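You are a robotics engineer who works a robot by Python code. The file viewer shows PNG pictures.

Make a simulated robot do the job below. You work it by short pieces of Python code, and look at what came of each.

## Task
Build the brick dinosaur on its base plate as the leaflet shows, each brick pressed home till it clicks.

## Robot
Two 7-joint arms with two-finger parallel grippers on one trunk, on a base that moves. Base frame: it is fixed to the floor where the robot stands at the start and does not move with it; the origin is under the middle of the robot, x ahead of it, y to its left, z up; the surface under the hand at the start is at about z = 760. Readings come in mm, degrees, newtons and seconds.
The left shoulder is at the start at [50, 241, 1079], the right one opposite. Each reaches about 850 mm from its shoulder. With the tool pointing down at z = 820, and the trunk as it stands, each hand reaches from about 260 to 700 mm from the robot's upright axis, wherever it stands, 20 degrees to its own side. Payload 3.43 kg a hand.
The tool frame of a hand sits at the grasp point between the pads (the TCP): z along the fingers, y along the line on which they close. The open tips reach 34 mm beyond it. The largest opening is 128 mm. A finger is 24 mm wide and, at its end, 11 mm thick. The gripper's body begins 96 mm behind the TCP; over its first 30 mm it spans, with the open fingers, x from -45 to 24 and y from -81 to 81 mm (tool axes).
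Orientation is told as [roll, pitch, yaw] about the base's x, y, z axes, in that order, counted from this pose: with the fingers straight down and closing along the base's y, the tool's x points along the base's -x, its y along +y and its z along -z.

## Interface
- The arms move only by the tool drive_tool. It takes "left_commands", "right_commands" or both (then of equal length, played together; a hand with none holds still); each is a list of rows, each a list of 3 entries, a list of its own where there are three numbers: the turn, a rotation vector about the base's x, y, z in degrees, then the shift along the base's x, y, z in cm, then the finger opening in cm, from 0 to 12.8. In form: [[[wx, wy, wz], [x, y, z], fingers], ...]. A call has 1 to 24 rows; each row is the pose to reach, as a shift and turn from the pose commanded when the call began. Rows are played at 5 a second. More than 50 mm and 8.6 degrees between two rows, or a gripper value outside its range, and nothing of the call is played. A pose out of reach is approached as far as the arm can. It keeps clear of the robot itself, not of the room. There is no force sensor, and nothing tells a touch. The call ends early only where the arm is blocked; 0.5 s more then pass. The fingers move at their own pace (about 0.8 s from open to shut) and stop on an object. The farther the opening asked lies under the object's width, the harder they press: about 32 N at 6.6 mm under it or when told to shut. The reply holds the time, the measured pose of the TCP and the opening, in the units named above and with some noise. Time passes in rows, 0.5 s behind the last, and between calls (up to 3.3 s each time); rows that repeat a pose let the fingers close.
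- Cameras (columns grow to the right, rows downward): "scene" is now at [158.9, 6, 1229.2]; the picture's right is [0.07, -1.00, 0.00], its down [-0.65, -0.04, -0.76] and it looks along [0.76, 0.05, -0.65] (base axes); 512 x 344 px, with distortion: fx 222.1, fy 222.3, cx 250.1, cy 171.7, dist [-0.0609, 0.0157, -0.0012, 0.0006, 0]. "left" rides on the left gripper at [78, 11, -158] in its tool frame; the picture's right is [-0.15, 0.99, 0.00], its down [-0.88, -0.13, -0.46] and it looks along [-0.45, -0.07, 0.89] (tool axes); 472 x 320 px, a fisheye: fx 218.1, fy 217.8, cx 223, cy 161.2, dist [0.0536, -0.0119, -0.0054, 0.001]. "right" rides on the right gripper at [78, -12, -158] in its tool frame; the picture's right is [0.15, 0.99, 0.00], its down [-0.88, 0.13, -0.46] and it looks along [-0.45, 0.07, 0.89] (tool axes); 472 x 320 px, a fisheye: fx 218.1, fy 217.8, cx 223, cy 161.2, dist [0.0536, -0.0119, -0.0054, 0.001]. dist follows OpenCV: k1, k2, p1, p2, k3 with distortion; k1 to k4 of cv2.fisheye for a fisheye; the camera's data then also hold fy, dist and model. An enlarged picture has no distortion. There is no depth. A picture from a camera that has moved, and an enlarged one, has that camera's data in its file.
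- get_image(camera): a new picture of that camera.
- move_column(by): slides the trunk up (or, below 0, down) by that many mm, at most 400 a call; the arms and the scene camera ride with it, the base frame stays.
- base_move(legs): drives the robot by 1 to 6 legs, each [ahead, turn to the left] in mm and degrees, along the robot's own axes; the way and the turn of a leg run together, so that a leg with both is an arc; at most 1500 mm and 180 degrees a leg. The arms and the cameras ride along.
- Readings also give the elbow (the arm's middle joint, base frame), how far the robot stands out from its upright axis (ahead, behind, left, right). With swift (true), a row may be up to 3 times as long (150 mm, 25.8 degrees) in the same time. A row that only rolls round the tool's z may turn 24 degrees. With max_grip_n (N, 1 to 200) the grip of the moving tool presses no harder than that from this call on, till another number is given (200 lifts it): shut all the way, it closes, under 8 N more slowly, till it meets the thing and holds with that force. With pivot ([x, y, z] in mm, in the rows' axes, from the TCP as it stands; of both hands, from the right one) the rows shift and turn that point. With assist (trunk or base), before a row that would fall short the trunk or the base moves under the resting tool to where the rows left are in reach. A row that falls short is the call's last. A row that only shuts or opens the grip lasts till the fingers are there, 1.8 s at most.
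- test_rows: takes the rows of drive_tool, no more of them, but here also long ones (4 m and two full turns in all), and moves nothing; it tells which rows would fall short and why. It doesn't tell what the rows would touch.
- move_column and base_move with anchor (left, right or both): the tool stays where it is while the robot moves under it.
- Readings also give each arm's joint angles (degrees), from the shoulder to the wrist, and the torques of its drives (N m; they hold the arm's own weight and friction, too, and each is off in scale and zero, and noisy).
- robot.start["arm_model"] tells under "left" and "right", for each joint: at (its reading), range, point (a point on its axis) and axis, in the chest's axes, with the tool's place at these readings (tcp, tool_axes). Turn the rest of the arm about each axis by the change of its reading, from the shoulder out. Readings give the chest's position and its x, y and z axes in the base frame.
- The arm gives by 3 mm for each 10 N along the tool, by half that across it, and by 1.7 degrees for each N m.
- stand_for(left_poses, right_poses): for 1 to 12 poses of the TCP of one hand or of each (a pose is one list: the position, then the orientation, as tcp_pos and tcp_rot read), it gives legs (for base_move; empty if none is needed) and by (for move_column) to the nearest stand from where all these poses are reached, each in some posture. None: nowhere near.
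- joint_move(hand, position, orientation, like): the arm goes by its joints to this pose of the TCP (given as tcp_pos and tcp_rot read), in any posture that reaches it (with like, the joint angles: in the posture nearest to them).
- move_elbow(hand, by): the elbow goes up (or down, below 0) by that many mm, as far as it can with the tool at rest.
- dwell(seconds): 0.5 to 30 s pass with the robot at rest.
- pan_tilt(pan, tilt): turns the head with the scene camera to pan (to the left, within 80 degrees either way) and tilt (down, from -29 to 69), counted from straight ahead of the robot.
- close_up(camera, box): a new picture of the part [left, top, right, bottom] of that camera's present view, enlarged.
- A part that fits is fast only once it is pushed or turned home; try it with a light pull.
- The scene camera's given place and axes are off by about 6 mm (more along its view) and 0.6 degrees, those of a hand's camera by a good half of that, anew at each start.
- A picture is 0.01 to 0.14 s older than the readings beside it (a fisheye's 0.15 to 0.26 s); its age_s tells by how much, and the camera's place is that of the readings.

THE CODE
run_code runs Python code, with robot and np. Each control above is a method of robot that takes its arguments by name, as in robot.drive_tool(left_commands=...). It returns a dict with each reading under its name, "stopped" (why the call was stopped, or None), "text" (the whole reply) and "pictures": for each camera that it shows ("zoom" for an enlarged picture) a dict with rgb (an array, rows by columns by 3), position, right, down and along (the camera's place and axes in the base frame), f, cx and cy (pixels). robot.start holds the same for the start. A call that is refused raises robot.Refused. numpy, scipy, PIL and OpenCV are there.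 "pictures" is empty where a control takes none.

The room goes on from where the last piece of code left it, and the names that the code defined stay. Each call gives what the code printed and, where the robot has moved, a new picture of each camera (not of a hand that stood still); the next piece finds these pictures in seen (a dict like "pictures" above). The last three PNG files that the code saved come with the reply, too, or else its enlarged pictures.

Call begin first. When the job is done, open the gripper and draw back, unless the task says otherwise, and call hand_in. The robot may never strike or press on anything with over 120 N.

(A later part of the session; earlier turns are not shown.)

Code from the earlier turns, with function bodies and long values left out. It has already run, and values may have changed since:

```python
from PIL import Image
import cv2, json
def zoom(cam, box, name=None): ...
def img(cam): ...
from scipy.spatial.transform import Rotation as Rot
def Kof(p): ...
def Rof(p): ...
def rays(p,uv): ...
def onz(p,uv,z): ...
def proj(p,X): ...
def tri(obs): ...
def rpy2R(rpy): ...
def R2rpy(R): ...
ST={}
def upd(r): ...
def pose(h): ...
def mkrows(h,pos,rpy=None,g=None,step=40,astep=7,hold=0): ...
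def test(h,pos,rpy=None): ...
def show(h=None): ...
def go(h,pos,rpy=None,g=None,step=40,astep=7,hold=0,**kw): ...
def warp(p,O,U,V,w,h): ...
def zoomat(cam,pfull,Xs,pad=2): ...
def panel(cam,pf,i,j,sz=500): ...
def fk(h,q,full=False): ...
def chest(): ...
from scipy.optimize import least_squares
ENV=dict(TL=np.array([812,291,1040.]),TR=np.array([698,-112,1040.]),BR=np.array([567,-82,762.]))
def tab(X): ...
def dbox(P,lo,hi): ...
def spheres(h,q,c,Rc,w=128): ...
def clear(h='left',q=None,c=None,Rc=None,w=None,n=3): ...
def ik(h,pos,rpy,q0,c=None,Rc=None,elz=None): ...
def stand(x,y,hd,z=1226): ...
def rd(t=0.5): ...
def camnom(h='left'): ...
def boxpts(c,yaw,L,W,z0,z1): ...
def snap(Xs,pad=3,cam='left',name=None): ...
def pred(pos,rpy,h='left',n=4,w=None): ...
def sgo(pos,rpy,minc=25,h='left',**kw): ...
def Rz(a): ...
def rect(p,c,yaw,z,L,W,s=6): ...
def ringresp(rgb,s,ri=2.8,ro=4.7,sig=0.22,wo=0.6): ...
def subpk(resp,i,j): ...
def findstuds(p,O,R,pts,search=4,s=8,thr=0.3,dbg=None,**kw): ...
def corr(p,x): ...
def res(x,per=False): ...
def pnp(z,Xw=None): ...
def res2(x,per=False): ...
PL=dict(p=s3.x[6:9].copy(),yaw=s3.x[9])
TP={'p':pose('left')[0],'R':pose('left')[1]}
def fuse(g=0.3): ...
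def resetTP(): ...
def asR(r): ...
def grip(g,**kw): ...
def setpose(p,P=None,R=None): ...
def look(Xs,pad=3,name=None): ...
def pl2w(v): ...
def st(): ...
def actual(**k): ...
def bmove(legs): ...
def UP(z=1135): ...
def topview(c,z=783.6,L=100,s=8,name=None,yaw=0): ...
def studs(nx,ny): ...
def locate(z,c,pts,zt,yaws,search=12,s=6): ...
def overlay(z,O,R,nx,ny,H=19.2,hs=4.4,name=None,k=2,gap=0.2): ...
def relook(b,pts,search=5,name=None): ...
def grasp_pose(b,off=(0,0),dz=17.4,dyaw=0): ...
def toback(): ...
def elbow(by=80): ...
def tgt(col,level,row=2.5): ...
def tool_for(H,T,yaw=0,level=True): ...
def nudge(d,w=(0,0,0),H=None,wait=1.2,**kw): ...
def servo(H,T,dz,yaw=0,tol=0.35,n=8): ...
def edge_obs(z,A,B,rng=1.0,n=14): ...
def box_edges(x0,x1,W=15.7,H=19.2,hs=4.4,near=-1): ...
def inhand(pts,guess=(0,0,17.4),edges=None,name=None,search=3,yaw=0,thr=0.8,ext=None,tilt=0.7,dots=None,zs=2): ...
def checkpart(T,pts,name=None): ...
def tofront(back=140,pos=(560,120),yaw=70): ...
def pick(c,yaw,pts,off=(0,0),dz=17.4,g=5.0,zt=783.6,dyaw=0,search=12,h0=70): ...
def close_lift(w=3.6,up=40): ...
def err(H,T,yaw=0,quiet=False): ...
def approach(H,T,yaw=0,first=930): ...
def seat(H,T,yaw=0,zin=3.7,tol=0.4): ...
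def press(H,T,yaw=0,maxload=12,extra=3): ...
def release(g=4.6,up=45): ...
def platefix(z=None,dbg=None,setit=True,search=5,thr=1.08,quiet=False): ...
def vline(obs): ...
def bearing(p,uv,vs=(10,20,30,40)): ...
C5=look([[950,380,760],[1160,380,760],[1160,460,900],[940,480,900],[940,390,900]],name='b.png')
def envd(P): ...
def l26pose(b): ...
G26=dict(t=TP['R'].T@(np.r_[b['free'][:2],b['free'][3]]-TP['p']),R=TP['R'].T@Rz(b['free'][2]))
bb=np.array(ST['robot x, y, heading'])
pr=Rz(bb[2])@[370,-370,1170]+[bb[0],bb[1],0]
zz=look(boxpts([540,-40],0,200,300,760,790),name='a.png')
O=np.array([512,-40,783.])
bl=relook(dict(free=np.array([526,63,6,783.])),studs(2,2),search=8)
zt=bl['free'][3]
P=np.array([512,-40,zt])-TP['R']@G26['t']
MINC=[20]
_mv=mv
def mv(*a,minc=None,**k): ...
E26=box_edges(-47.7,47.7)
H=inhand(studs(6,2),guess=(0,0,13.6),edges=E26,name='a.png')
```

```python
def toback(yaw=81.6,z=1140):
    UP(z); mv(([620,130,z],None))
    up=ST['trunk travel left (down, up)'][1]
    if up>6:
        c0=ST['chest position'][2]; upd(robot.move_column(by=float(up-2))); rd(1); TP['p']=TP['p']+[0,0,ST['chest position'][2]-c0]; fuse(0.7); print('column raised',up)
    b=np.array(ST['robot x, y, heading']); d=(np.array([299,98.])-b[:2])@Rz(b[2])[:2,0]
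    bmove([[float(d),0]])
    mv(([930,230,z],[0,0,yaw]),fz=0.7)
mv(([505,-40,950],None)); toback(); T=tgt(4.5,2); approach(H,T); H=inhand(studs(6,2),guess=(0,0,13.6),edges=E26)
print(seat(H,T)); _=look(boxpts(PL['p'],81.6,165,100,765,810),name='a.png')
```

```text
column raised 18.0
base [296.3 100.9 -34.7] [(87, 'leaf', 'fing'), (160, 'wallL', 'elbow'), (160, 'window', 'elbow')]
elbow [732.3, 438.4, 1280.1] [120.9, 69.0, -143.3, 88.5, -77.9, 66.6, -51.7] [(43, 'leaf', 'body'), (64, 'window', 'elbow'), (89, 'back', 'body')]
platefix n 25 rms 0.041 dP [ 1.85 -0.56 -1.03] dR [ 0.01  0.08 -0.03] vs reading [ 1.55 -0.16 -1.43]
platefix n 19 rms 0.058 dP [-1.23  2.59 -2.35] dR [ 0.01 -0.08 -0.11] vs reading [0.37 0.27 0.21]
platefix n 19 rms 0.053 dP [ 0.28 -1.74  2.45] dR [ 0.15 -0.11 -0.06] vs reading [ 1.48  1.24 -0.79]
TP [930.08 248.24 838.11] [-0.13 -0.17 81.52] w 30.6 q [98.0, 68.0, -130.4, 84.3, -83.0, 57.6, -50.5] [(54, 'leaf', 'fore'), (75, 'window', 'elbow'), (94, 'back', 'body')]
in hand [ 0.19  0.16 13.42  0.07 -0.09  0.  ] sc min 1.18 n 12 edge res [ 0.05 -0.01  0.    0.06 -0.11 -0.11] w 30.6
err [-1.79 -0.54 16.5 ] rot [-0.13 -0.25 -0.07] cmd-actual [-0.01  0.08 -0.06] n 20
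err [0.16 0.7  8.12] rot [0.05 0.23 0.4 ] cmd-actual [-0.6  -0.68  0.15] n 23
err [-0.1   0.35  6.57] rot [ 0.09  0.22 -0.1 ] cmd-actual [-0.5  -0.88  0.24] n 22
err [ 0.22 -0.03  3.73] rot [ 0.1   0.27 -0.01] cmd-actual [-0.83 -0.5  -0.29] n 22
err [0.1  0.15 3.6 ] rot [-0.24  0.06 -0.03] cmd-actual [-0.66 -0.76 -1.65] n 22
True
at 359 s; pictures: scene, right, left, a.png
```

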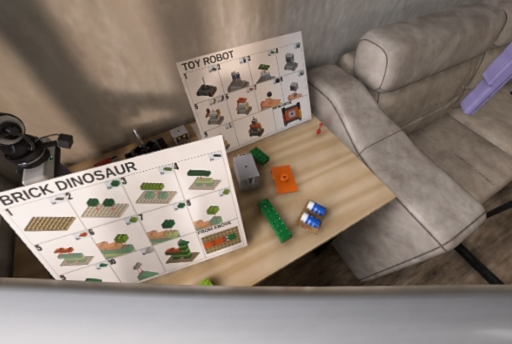

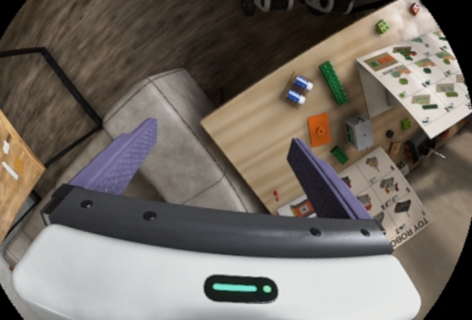

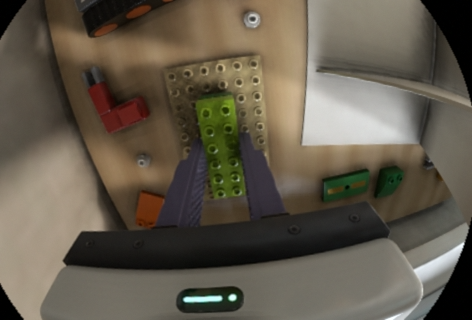

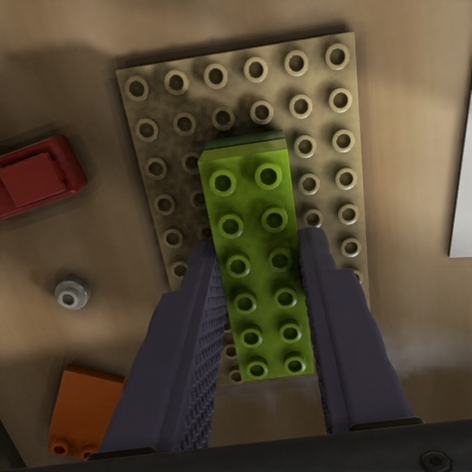

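```python
ok=press(H,T,maxload=14); H2=inhand(studs(6,2),guess=(0,0,13.6),edges=E26,name='a.png'); err(H2,T); st()
```

```text
err [0.01 0.08 3.39] rot [-0.13 -0.09 -0.04] cmd-actual [-0.54 -0.66 -4.45] n 21
err [-0.    0.12  3.23] rot [-0.27 -0.08 -0.03] cmd-actual [-0.53 -0.74 -7.29] n 21
err [-0.12  0.04  1.53] rot [-0.1  -0.03 -0.01] cmd-actual [-0.42 -0.62 -8.58] n 23
Traceback (most recent call last):
  File "code68", line 2, in <module>
    ok=press(H,T,maxload=14); H2=inhand(studs(6,2),guess=(0,0,13.6),edges=E26,name='a.png'); err(H2,T); st()
  File "code52", line 44, in press
    nudge([0,0,-3]); e,w=err(H,T,yaw); load=PL['over']-PL['base']
                         ~~~^^^^^^^^^
  File "code52", line 16, in err
    P,R,q=platefix(setit=False,quiet=True); Rp=Rz(PL['yaw'])
          ~~~~~~~~^^^^^^^^^^^^^^^^^^^^^^^^
  File "code54", line 9, in platefix
    if k.sum()<6: raise Exception('too few studs')
                  ^^^^^^^^^^^^^^^^^^^^^^^^^^^^^^^^
Exception: too few studs
at 366 s; pictures: scene, left, 620_zoom.png, 623_zoom.png, 626_zoom.png
```

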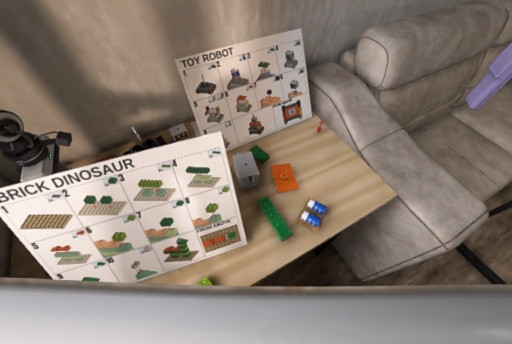

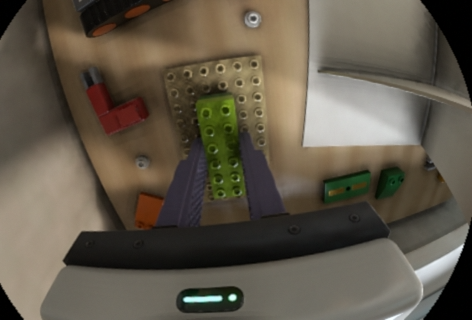

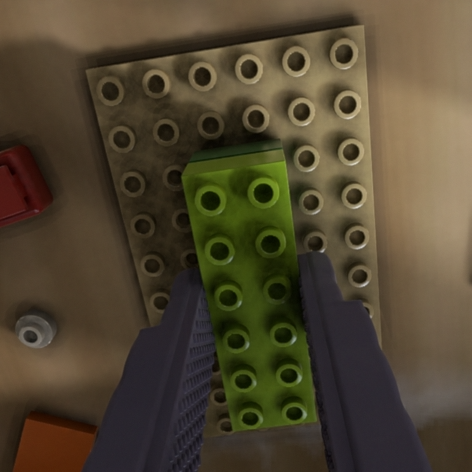

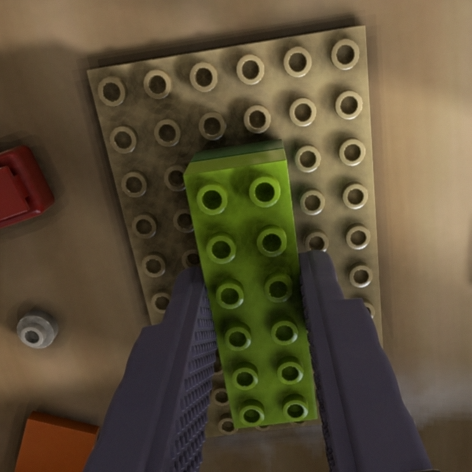

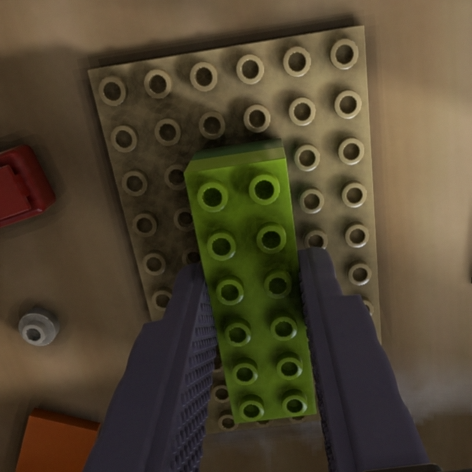

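```python
def err(H,T,yaw=0,quiet=False):
    z=look(boxpts(PL['p'],PL['yaw'],165,100,765,771),2)
    pr=TP['p'].copy(); pr[2]=pose('left')[0][2]
    P,R,q=platefix(setpose(z,pr),setit=False,quiet=True,search=4); Rp=Rz(PL['yaw'])
    O=Rp.T@(P+R@H['t']-PL['p']); w=Rot.from_matrix(Rp.T@R@H['R']@Rz(yaw).T).as_rotvec(degrees=True); e=O-T
    PL['over']=float((P-TP['p'])[2]); 
    if not quiet: print('err',e,'rot',w,'cmd-actual',Rp.T@(TP['p']-P),'n',PL['n'])
    return e,w
H2=inhand(studs(6,2),guess=(0,0,13.6),edges=E26,name='a.png'); err(H2,T); st()
```

```text
in hand [ 0.12  0.15 13.64  0.09 -0.4  -0.02] sc min 1.18 n 12 edge res [-0.25  0.12  0.02  0.01 -0.1  -0.1 ] w 30.6
err [-0.05 -0.03 -0.04] rot [-0.08 -0.35  0.  ] cmd-actual [ -0.42  -0.55 -10.23] n 21
TP [930.4  249.52 811.62] [-0.13 -0.16 81.24] w 30.6 q [95.7, 68.6, -127.5, 83.8, -83.5, 58.4, -51.1] [(41, 'leaf', 'fore'), (73, 'window', 'elbow'), (94, 'back', 'body')]
at 366 s; pictures: a.png
```

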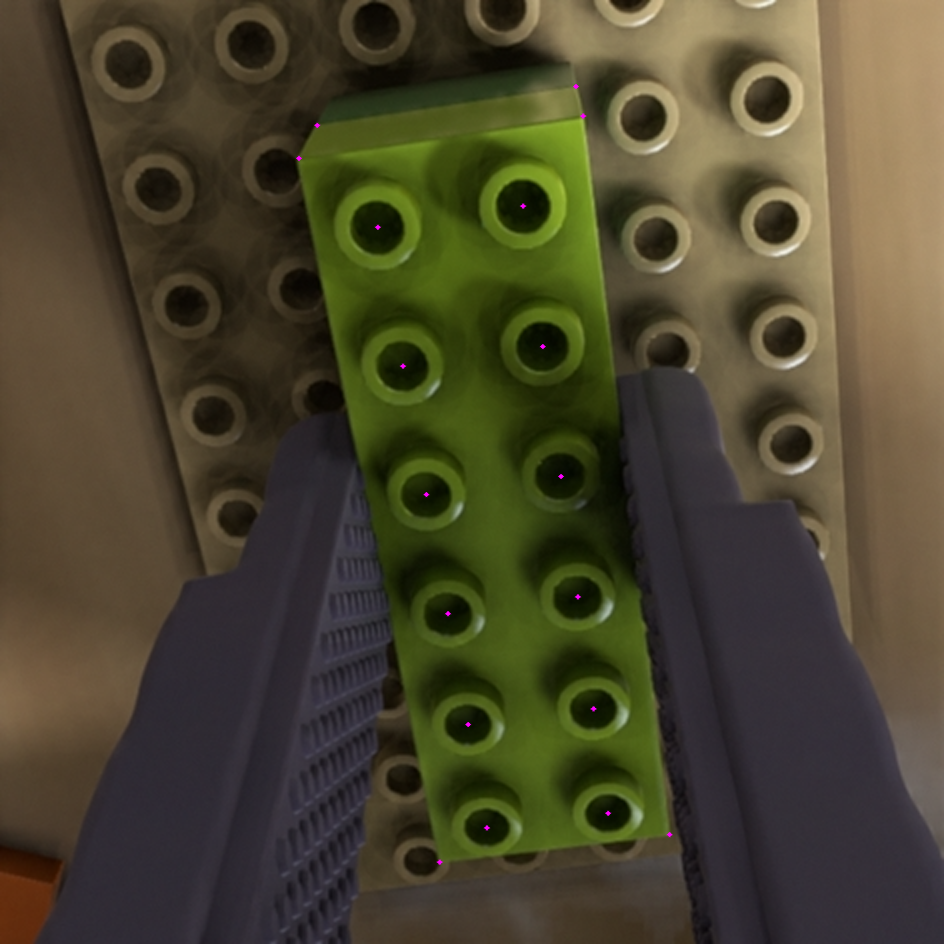

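```python
def checkpart(T,pts,name=None):
    P,R,q=platefix(quiet=True); e=np.abs(pts).max(0)*2+30
    z=look(boxpts(pl2w(T),PL['yaw'],e[0],e[1],pl2w(T)[2]-24,pl2w(T)[2]),2,name)
    uv,sc,o=findstuds(z,pl2w(T),Rz(PL['yaw']),pts,search=3); k=sc>0.9; P3=np.c_[pts,np.zeros(len(pts))]
    t=least_squares(lambda y:(proj(z,pl2w(T+y[:3]+P3@Rz(y[3]).T))-uv)[k].ravel(),np.zeros(4))
    t2=least_squares(lambda y:(proj(z,pl2w(T+[0,0,y[0]]+P3))-uv)[k].ravel(),np.zeros(1))
    hs=[least_squares(lambda y:(proj(z,pl2w(T+[0,0,y[0]]+P3[i]))-uv[i]).ravel(),np.zeros(1)).x[0] for i in np.where(k)[0]]
    print('part off by',t.x,'height if centred',t2.x,'n',k.sum(),'/',len(k),'per stud',np.round(hs,1))
nudge([0,0,-3]); err(H2,T); release(); 
mv((TP['p']+Rz(81.6)@[-50,0,10],None),g=8.0,fz=0); rd(1.2); checkpart(T,studs(6,2),'a.png'); st()
```

```text
err [-0.06 -0.02 -0.1 ] rot [-0.06 -0.38  0.01] cmd-actual [ -0.41  -0.55 -13.17] n 23
platefix n 30 rms 0.054 dP [-0.9  -0.86 -1.36] dR [-0.3   0.15  0.32] vs reading [ 1.5  -0.94 -0.33]
part off by [-0.27  0.11  0.61  0.  ] height if centred [0.14] n 12 / 12 per stud [-0.  -0.   0.   0.   0.1  0.1  0.1  0.2  0.2  0.2  0.3  0.2]
TP [923.61 199.52 876.14] [-0.03  0.15 81.58] w 79.7 q [101.2, 67.1, -122.3, 89.6, -85.1, 68.0, -43.4] [(48, 'leaf', 'body'), (79, 'window', 'elbow'), (94, 'back', 'body')]
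at 375 s; pictures: scene, left, a.png
```

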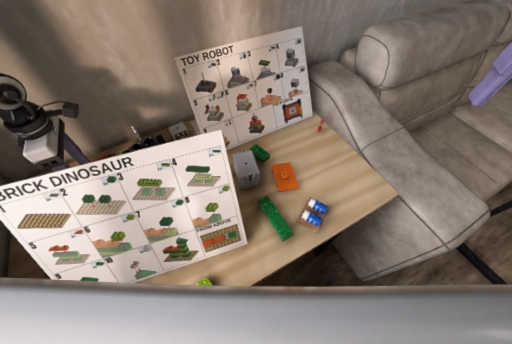

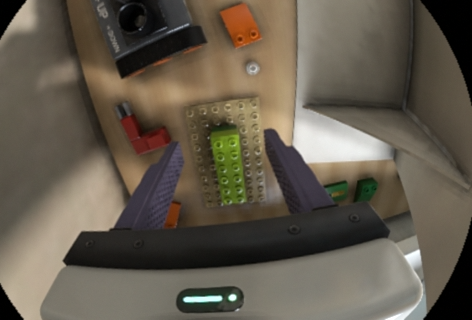

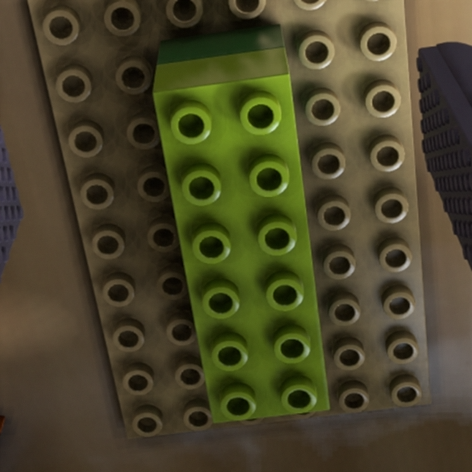

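```python
tofront(95,pos=(560,-100),yaw=100)
mv(([552,-172,1000],[0,0,172]),([552,-172,920],None),g=7.0,fz=0); rd(1.2); fuse(0.8); st()
zz=look(boxpts([572,-175],-8,190,140,760,785),name='a.png')
b=locate(zz,(572,-174),studs(8,2),783,np.arange(160,184,1.5),search=14); print(b['free'],b['sc'].round(1))
```

```text
big reading difference [-3.96  6.8  -0.48] [ 0.13 -0.09 -0.  ]
base [218.  151.1 -34.8] [(94, 'window', 'elbow'), (96, 'leaf', 'fing'), (225, 'wallL', 'elbow')]
TP [ 550.72 -170.24  918.64] [ -0.08   0.   171.84] w 69.8 q [105.7, -9.3, -122.9, 71.0, -61.0, 63.8, 95.5] [(63, 'leaf', 'fing'), (227, 'window', 'upper'), (305, 'sill', 'upper')]
[ 572.14 -173.62  174.65  782.19] [1.3 1.3 1.3 1.3 1.3 1.3 1.3 1.3 1.3 1.3 1.3 1.3 1.3 1.3 1.3 1.3]
at 388 s; pictures: scene, right, left, a.png
```

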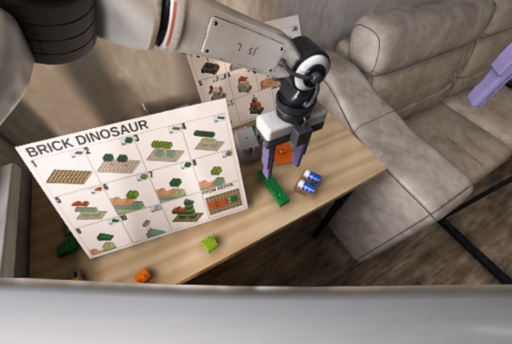

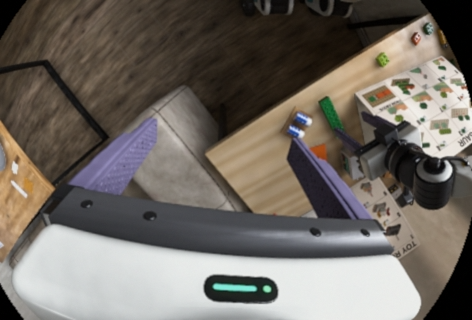

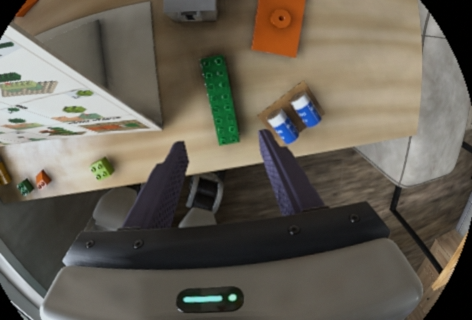

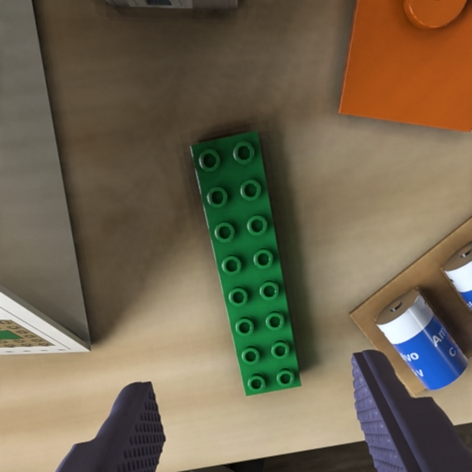

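```python
print('card corner',onz(zz,[(350,314)],762))
b=pick((572.1,-173.6),174.6,studs(8,2),off=(16,0),dz=14,g=4.4,search=6,h0=60); st()
close_lift()
E28=box_edges(-63.7,63.7); H=inhand(studs(8,2),guess=(16,0,14),edges=[E28[0],E28[2]],name='a.png')
```

```text
card corner [[ 534.07 -219.44  762.  ]]
found [ 572.62 -174.24  174.6   783.16] 1.2
brick [ 571.4  -170.95  174.8   784.31] sc 0.99
brick [ 571.1  -170.3   174.56  783.95] sc 1.03
left over [-0.29  0.72 -0.36]
TP [ 555.46 -169.5   798.31] [  0.    0.  174.8] w 43.7 q [85.4, -10.8, -121.7, 59.3, -77.0, 61.3, 97.6] [(39, 'leaf', 'body'), (227, 'window', 'upper'), (262, 'leaf2', 'cam')]
w 31.0
in hand [15.69 -0.05 14.17  0.06  0.14  0.13] sc min 0.83 n 16 edge res [-0.02  0.06 -0.04 -0.04] w 31.0
at 399 s; pictures: scene, left, a.png
```

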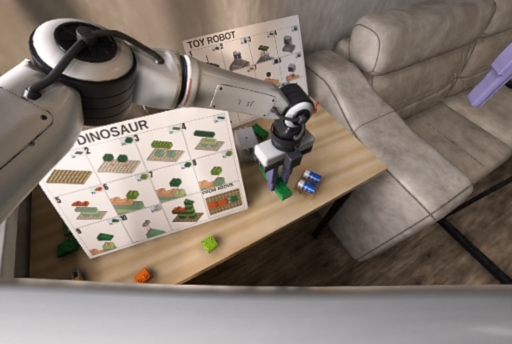

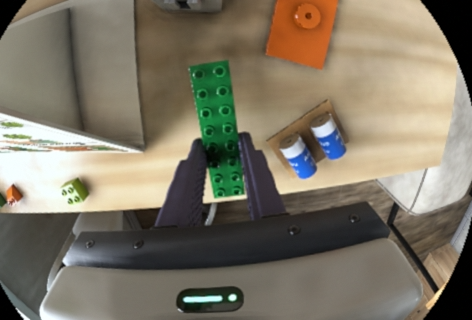

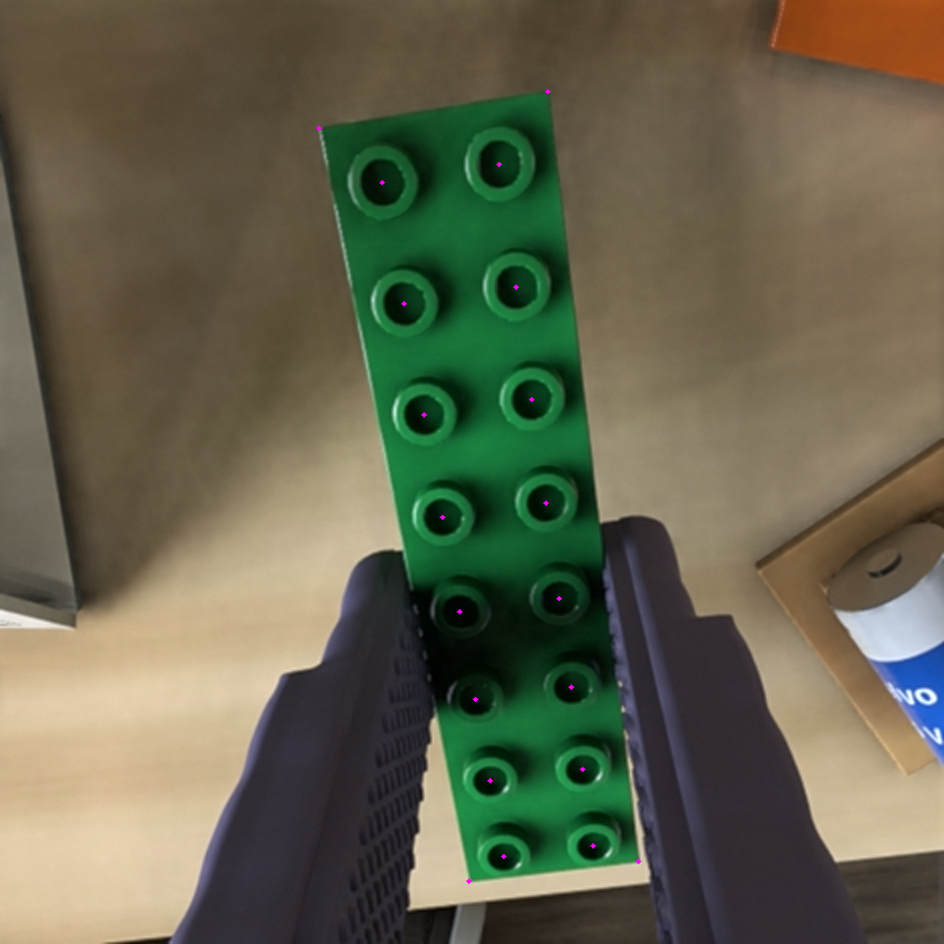

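```python
UP(1140); mv(([560,-100,1140],[0,0,100]),([600,50,1140],[0,0,80]),fz=0.5)
toback(); T=tgt(3.5,3); approach(H,T,first=960); H=inhand(studs(8,2),guess=(16,0,14),edges=[E28[0],E28[2]])
print(seat(H,T)); _=look(boxpts(PL['p'],81.6,165,100,765,830),name='a.png')
```

```text
column raised 23.0
base [295.9  96.3 -35. ] [(92, 'leaf', 'fing'), (137, 'window', 'elbow'), (154, 'wallL', 'elbow')]
elbow [723.9, 442.0, 1288.9] [126.3, 69.8, -143.8, 89.0, -77.5, 71.5, -52.1] [(52, 'leaf', 'body'), (58, 'window', 'elbow'), (88, 'back', 'body')]
platefix n 18 rms 0.035 dP [2.45 0.36 0.23] dR [0.17 0.31 0.03] vs reading [ 1.89  0.22 -0.05]
platefix n 18 rms 0.046 dP [-2.83 -1.41 -1.98] dR [ 0.24 -0.23  0.37] vs reading [ 2.07 -0.39  0.38]
platefix n 17 rms 0.056 dP [ 0.    0.8  -0.49] dR [-0.2   0.11 -0.08] vs reading [ 1.6  -0.17  0.17]
TP [929.6  250.43 855.17] [ 0.14  0.07 81.65] w 30.9 q [97.6, 70.3, -125.9, 85.5, -84.3, 61.6, -50.8] [(54, 'leaf', 'body'), (65, 'window', 'elbow'), (95, 'back', 'body')]
in hand [15.77  0.16 13.93  0.    0.16  0.09] sc min 1.1 n 16 edge res [0.06 0.15 0.04 0.04] w 30.9
err [ 0.67  0.43 13.9 ] rot [ 0.11  0.24 -0.06] cmd-actual [-0.01 -0.06 -0.09] n 17
err [0.07 0.95 7.09] rot [ 0.02  0.25 -0.07] cmd-actual [ 0.01 -0.95  0.68] n 17
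err [-0.06  0.91  6.88] rot [-0.12 -0.16 -0.06] cmd-actual [ 0.14 -1.7   0.2 ] n 17
err [ 0.41 -0.48  5.86] rot [-0.1  -0.17 -0.04] cmd-actual [-0.25 -1.04  0.72] n 17
err [-0.46  0.01  6.76] rot [-0.14 -0.18 -0.06] cmd-actual [ 0.32 -1.14  0.14] n 17
err [1.07 0.29 6.84] rot [ 0.15  0.33 -0.06] cmd-actual [-0.93 -1.36 -0.2 ] n 17
err [ 0.43 -0.57  6.66] rot [-0.1  -0.18 -0.07] cmd-actual [-1.08 -0.77 -0.53] n 17
err [ 0.42 -0.55  6.65] rot [-0.08 -0.16 -0.07] cmd-actual [-1.39 -0.34 -0.83] n 17
err [-0.38 -0.12  5.71] rot [ 0.06  0.22 -0.07] cmd-actual [-0.99 -0.29 -0.1 ] n 16
err [0.05 0.72 6.62] rot [ 0.13  0.22 -0.06] cmd-actual [-1.15 -1.02 -0.49] n 16
err [-0.21  0.11  3.52] rot [-0.13 -0.2  -0.04] cmd-actual [-0.86 -1.05 -1.13] n 17
True
at 440 s; pictures: scene, right, left, a.png
```

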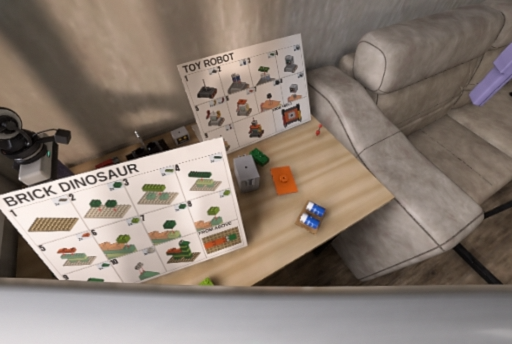

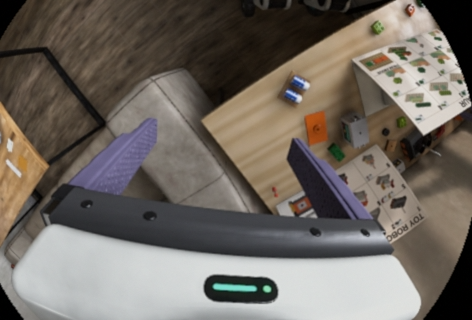

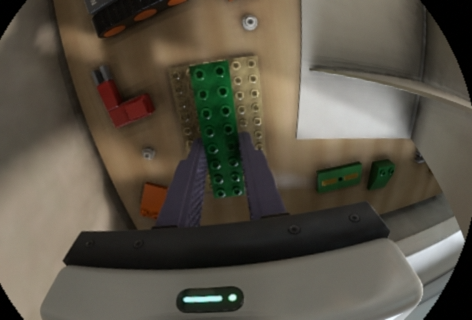

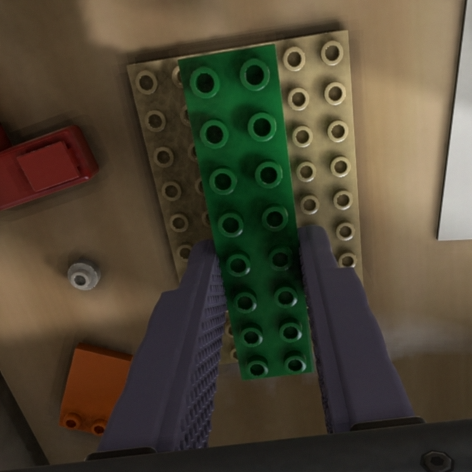

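```python
ok=press(H,T,maxload=15); H2=inhand(studs(8,2),guess=(16,0,14),edges=[E28[0],E28[2]],name='a.png'); err(H2,T); st()
```

```text
err [-0.25  0.03  3.33] rot [-0.1  -0.25 -0.04] cmd-actual [-0.81 -0.96 -3.96] n 17
err [-0.35  0.21  3.18] rot [-0.27 -0.32 -0.06] cmd-actual [-0.7  -1.18 -6.83] n 17
err [-0.35  0.14  2.97] rot [-0.34 -0.33 -0.04] cmd-actual [-0.69 -1.14 -9.62] n 16
err [-0.25  0.2   2.99] rot [-0.37 -0.21 -0.06] cmd-actual [ -0.82  -1.19 -12.61] n 16
err [-0.35  0.2   2.65] rot [-0.35 -0.38 -0.05] cmd-actual [ -0.68  -1.19 -15.31] n 17
err [-0.28  0.12 -0.25] rot [-0.29 -0.36 -0.04] cmd-actual [ -0.76  -1.1  -15.41] n 16
err [-0.27  0.09 -0.29] rot [-0.24 -0.35 -0.05] cmd-actual [ -0.77  -1.05 -18.37] n 16
home; load mm 17.9
in hand [15.69  0.14 13.76  0.02  0.42  0.05] sc min 1.11 n 16 edge res [0.14 0.14 0.02 0.11] w 30.9
err [-0.18  0.05 -0.12] rot [-0.23 -0.08 -0.01] cmd-actual [ -0.78  -1.03 -18.36] n 16
TP [930.57 248.42 822.87] [ 0.03 -0.22 81.65] w 30.9 q [94.4, 68.3, -125.4, 83.3, -84.4, 59.4, -50.7] [(53, 'leaf', 'fore'), (75, 'window', 'elbow'), (94, 'back', 'body')]
at 452 s; pictures: scene, right, left, a.png
```

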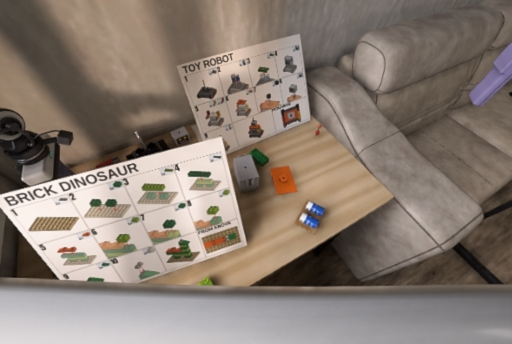

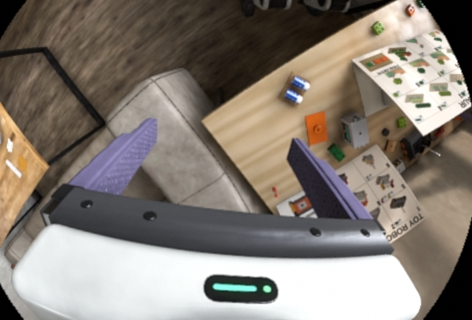

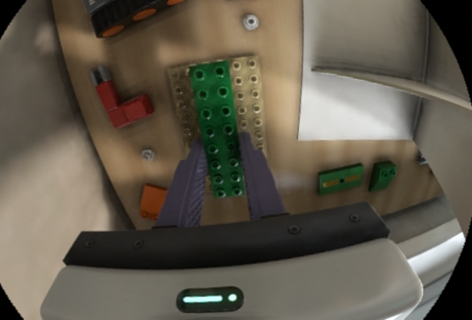

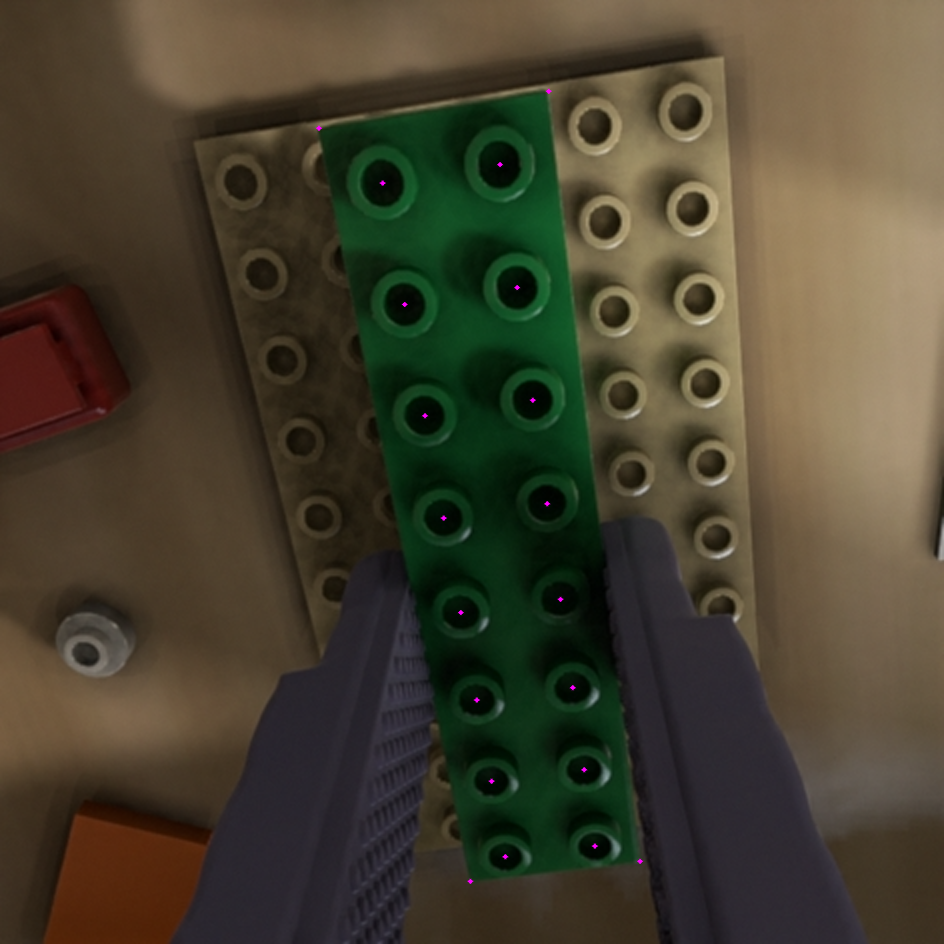

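```python
release(); mv((TP['p']+Rz(81.6)@[-10,0,15],None),g=9.0,fz=0); rd(1.2); checkpart(T,studs(8,2))
mv(([925,170,930],None),fz=0); rd(1.2); platefix(); st()
zA=look(boxpts([890,60],0,170,230,760,790)); im=rect(zA,[890,60],0,779,170,230,4).copy()
def grid(im,c,L,W,s,step=20):
    for x in range(int(np.ceil((c[0]-L/2)/step)*step),int(c[0]+L/2),step):
        u=int((x-c[0]+L/2)*s); cv2.line(im,(u,0),(u,10),(255,255,255),1); cv2.putText(im,str(x),(u-14,24),0,0.4,(255,255,255),1)
    for y in range(int(np.ceil((c[1]-W/2)/step)*step),int(c[1]+W/2),step):
        v=int((c[1]+W/2-y)*s); cv2.line(im,(0,v),(10,v),(255,255,255),1); cv2.putText(im,str(y),(12,v+4),0,0.4,(255,255,255),1)
    return im
Image.fromarray(grid(im,[890,60],170,230,4)).save('a.png')
S12=studs(1,2)
bA=locate(zA,(870,101),S12,783,np.arange(80,112,2),search=10); print(bA)
bB=locate(C5,(1058,331),S12,783,np.arange(40,75,2),search=8); print(bB)
```

```text
platefix n 22 rms 0.044 dP [-0.2   3.52  0.46] dR [ 0.2  -0.2  -0.06] vs reading [-0.53  1.04  0.91]
part off by [-0.18 -0.01 -0.34 -0.02] height if centred [-0.81] n 16 / 16 per stud [-1.1 -2.9 -0.9 -1.6 -1.  -1.2 -0.9 -1.  -0.8 -0.9 -0.7 -0.8 -0.7 -0.7 -0.7 -0.7]
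platefix n 37 rms 0.055 dP [-1.18 -2.66 -0.4 ] dR [-0.11 -0.   -0.01] vs reading [ 1.42  1.04 -0.9 ]
TP [923.82 167.34 929.6 ] [-0.14 -0.21 81.63] w 89.6 q [104.6, 62.5, -121.4, 89.0, -82.9, 71.9, -40.1] [(50, 'leaf', 'body'), (91, 'back', 'body'), (100, 'window', 'elbow')]
{'sc': array([1.27, 1.28], dtype=float32), 'p': array([867.95, 105.51, 783.  ]), 'yaw': 95.82, 'rms': 0.01, 'free': array([867.91, 105.54,  95.83, 782.64])}
{'sc': array([1.18, 1.17], dtype=float32), 'p': array([1060.04,  330.05,  783.  ]), 'yaw': 56.78, 'rms': 0.01, 'free': array([1060.09,  330.15,   56.78,  782.85])}
at 462 s; pictures: scene, right, left, a.png
```

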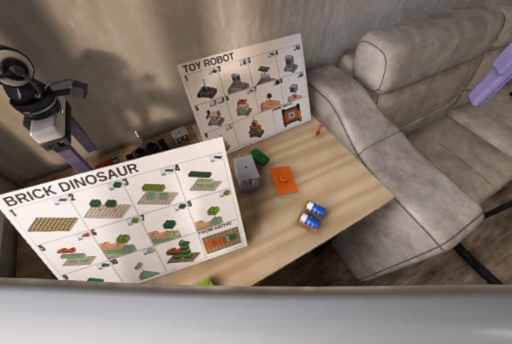

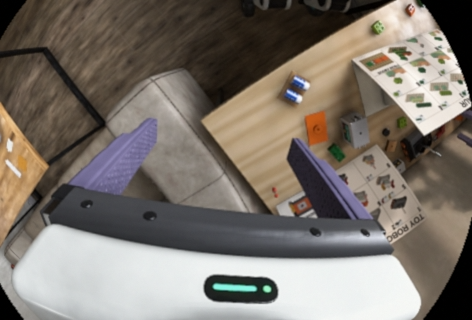

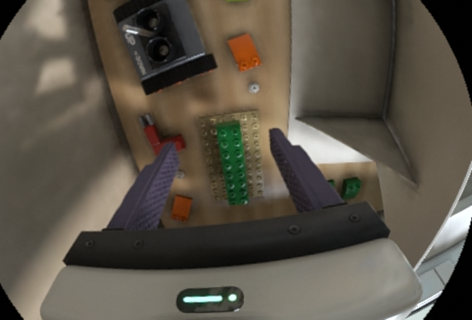

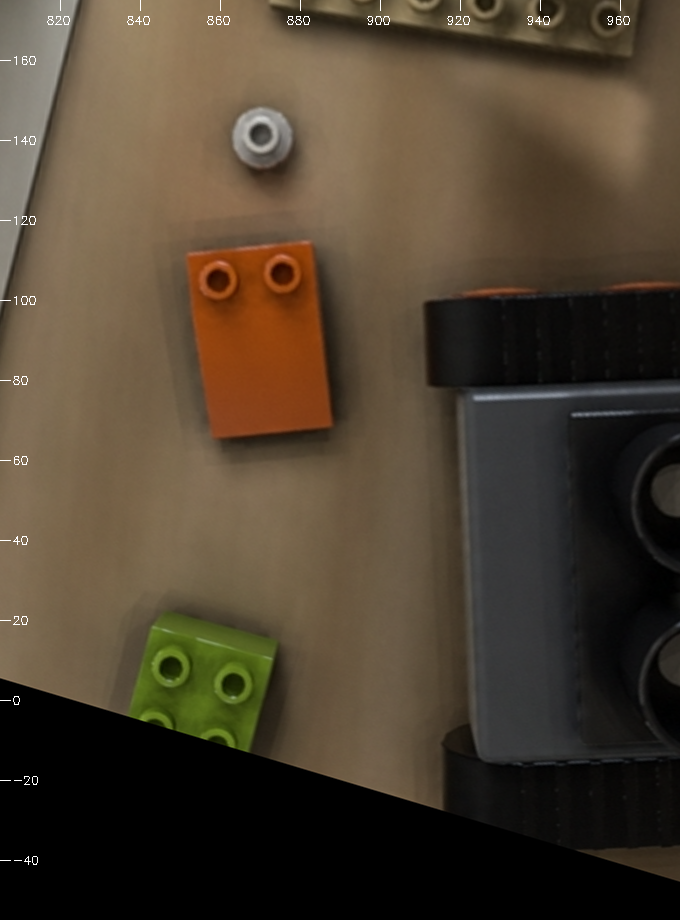

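```python
elbow(100); rd(1); platefix()
for nm,P_,yw in [('A',[869,95,797],95.8),('lime',[855,-1,800],74),('eyeA',[870,139,796],83)]:
  for rp in ([0,0],[0,-10],[4,0],[0,10]):
    for q3 in (-140,-122):
        q0=np.array(ST['left_joint angles']); 
        c,Rc=chest(); Pt=Rc.T@(np.array(P_)+[0,0,-34]-34*rpy2R(rp+[yw])[:,2]-c); Rt=Rc.T@rpy2R(rp+[yw])
        def f(q):
            P,RT=fk('left',q); return np.r_[P-Pt,Rot.from_matrix(RT@Rt.T).as_rotvec(degrees=True)*4,q[2]-q3]
        q=least_squares(f,q0).x
        print(nm,rp,q.round(),clear('left',q,w=42,n=3))
```

```text
elbow [756.5, 374.8, 1304.5] [119.9, 54.8, -146.2, 89.0, -70.5, 60.8, -42.9] [(50, 'leaf', 'body'), (91, 'back', 'body'), (110, 'ant', 'fing')]
platefix n 36 rms 0.055 dP [-0.24 -0.12  0.41] dR [ 0.04 -0.01  0.01] vs reading [ 1.18  0.92 -0.4 ]
A [0, 0] [  97.   42. -140.   86.  -79.   45.  -12.] [(37, 'leaf', 'fore'), (51, 'ant', 'body'), (135, 'back', 'body')]
A [0, 0] [  86.   49. -122.   86.  -90.   55.  -11.] [(28, 'leaf', 'fore'), (51, 'ant', 'body'), (135, 'back', 'body')]
A [0, -10] [  95.   34. -140.   79.  -75.   55.  -12.] [(31, 'ant', 'body'), (48, 'leaf', 'fore'), (105, 'leaf2', 'cam')]
A [0, -10] [  86.   40. -122.   79.  -88.   65.  -10.] [(31, 'ant', 'body'), (38, 'leaf', 'fore'), (105, 'leaf2', 'cam')]
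A [4, 0] [  96.   41. -140.   82.  -70.   47.  -21.] [(47, 'ant', 'body'), (47, 'leaf', 'fore'), (124, 'back', 'body')]
A [4, 0] [  86.   48. -122.   82.  -83.   56.  -18.] [(37, 'leaf', 'fore'), (47, 'ant', 'body'), (124, 'back', 'body')]
A [0, 10] [  97.   51. -140.   91.  -81.   36.  -16.] [(20, 'leaf', 'fore'), (74, 'ant', 'body'), (140, 'back', 'body')]
A [0, 10] [  86.   56. -122.   91.  -91.   45.  -15.] [(12, 'leaf', 'fore'), (74, 'ant', 'body'), (129, 'window', 'elbow')]
lime [0, 0] [  95.   26. -140.   77.  -69.   46.  -31.] [(32, 'ant', 'body'), (50, 'leaf', 'fore'), (76, 'leaf2', 'body')]
lime [0, 0] [  86.   33. -122.   77.  -85.   56.  -28.] [(32, 'ant', 'body'), (42, 'leaf', 'fore'), (76, 'leaf2', 'body')]
lime [0, -10] [  94.   18. -140.   70.  -71.   55.  -27.] [(47, 'leaf', 'fore'), (49, 'ant', 'body'), (56, 'leaf2', 'body')]
lime [0, -10] [  85.   25. -122.   70.  -87.   66.  -24.] [(40, 'leaf', 'fore'), (49, 'ant', 'body'), (56, 'leaf2', 'body')]
lime [4, 0] [  94.   24. -140.   71.  -61.   50.  -39.] [(24, 'ant', 'body'), (60, 'leaf', 'fore'), (71, 'leaf2', 'body')]
lime [4, 0] [  86.   31. -122.   71.  -77.   59.  -35.] [(24, 'ant', 'body'), (50, 'leaf', 'fore'), (71, 'leaf2', 'body')]
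lime [0, 10] [  96.   33. -140.   80.  -64.   37.  -40.] [(24, 'ant', 'body'), (47, 'leaf', 'fore'), (90, 'leaf2', 'fing')]
lime [0, 10] [  86.   40. -122.   80.  -80.   47.  -36.] [(24, 'ant', 'body'), (38, 'leaf', 'fore'), (90, 'leaf2', 'fing')]
eyeA [0, 0] [  97.   50. -140.   90.  -83.   46.  -27.] [(26, 'leaf', 'fore'), (77, 'ant', 'body'), (141, 'back', 'body')]
eyeA [0, 0] [  86.   56. -122.   90.  -93.   55.  -27.] [(18, 'leaf', 'fore'), (77, 'ant', 'body'), (132, 'window', 'elbow')]
eyeA [0, -10] [  96.   42. -140.   86.  -85.   54.  -21.] [(33, 'leaf', 'fore'), (56, 'ant', 'body'), (141, 'back', 'body')]
eyeA [0, -10] [  86.   48. -122.   86.  -95.   64.  -21.] [(24, 'leaf', 'fore'), (56, 'ant', 'body'), (141, 'back', 'body')]
eyeA [4, 0] [  97.   48. -140.   85.  -74.   48.  -35.] [(38, 'leaf', 'fore'), (73, 'ant', 'body'), (129, 'back', 'body')]
eyeA [4, 0] [  86.   54. -122.   85.  -85.   57.  -33.] [(28, 'leaf', 'fore'), (73, 'ant', 'body'), (129, 'back', 'body')]
eyeA [0, 10] [  97.   57. -140.   91.  -77.   38.  -38.] [(16, 'leaf', 'fore'), (99, 'ant', 'body'), (122, 'window', 'elbow')]
eyeA [0, 10] [  85.   62. -122.   91.  -86.   46.  -37.] [(7, 'leaf', 'fore'), (99, 'ant', 'body'), (100, 'window', 'elbow')]
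at 464 s; pictures: scene, 767_zoom.png
```

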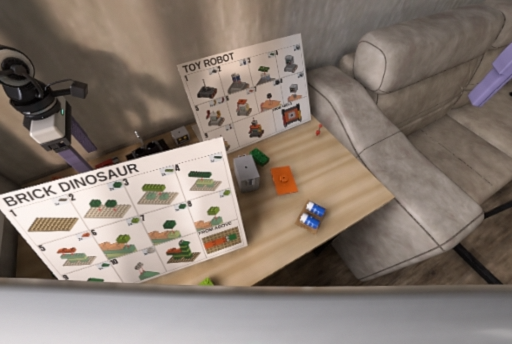

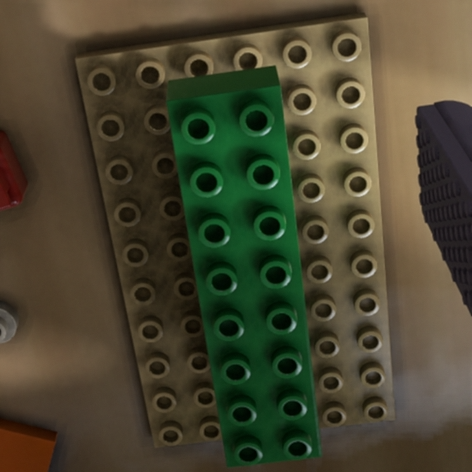

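```python
MINC[0]=15
mv(([880,105,920],[0,0,95.8]),g=4.1,fz=0); elbow(100)
b=pick((867.9,105.5),95.8,S12,off=(-14,0),dz=13.6,g=4.1,search=6,h0=60); st()
_=look(boxpts([872,92],95.8,90,100,760,790),name='a.png')
```

```text
elbow [764.2, 332.6, 1318.4] [118.6, 46.9, -145.2, 94.5, -69.9, 57.0, -17.5] [(21, 'leaf', 'body'), (85, 'ant', 'fing'), (125, 'back', 'body')]
found [865.68 103.93  95.86 781.35] 1.31
brick [867.67 102.81  95.5  782.72] sc 1.28
brick [867.51 102.01  95.57 782.39] sc 1.26
left over [-0.14 -0.79 -0.32]
TP [869.01  88.87 796.32] [ 0.   0.  95.5] w 41.4 q [90.8, 47.1, -127.6, 87.1, -87.3, 52.9, -10.6] [(31, 'leaf', 'fore'), (49, 'ant', 'body'), (134, 'back', 'body')]
at 474 s; pictures: scene, left, a.png
```

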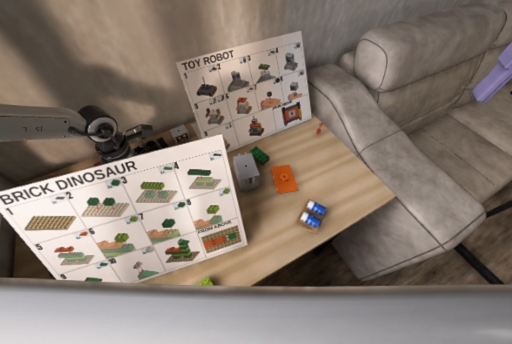

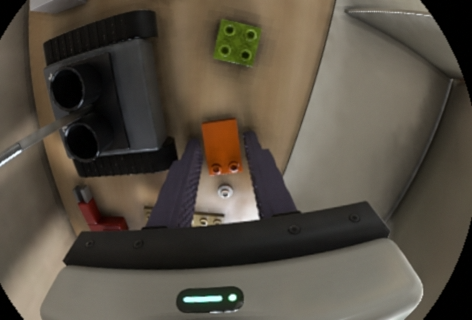

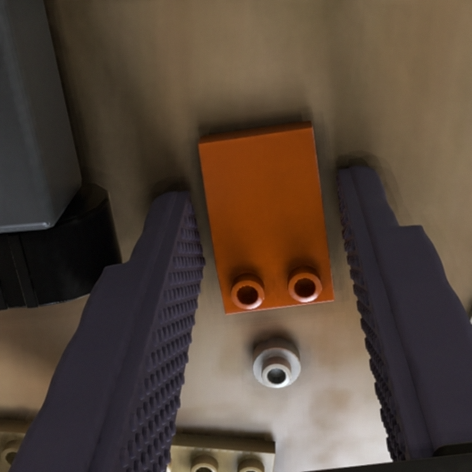

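```python
grip(3.5); grip(0); rd(0.5); mv((TP['p']+[0,0,70],None),fz=0,step=15); rd(1.2)
ESL=[([-39.7,-15.7,-23.6],[-39.7,15.7,-23.6]),([7.7,-15.7,-4.4],[7.7,15.7,-4.4]),([-39.7,-15.7,-17.2],[-39.7,15.7,-17.2])]
XSL=[[a,b_,c] for a in(-45,13) for b_ in(-20,20) for c in(0,-24)]
H=inhand(S12,guess=(-13.3,0,13.9),edges=ESL[:2],ext=XSL,tilt=0.4,dots=ESL[2],name='a.png',zs=0.7)
```

```text
in hand [-13.36   0.15  13.98   0.     0.22  -0.07] sc min 1.26 n 2 edge res [-0.02  0.01  0.04  0.07] w 30.6
at 479 s; pictures: scene, left, a.png
```

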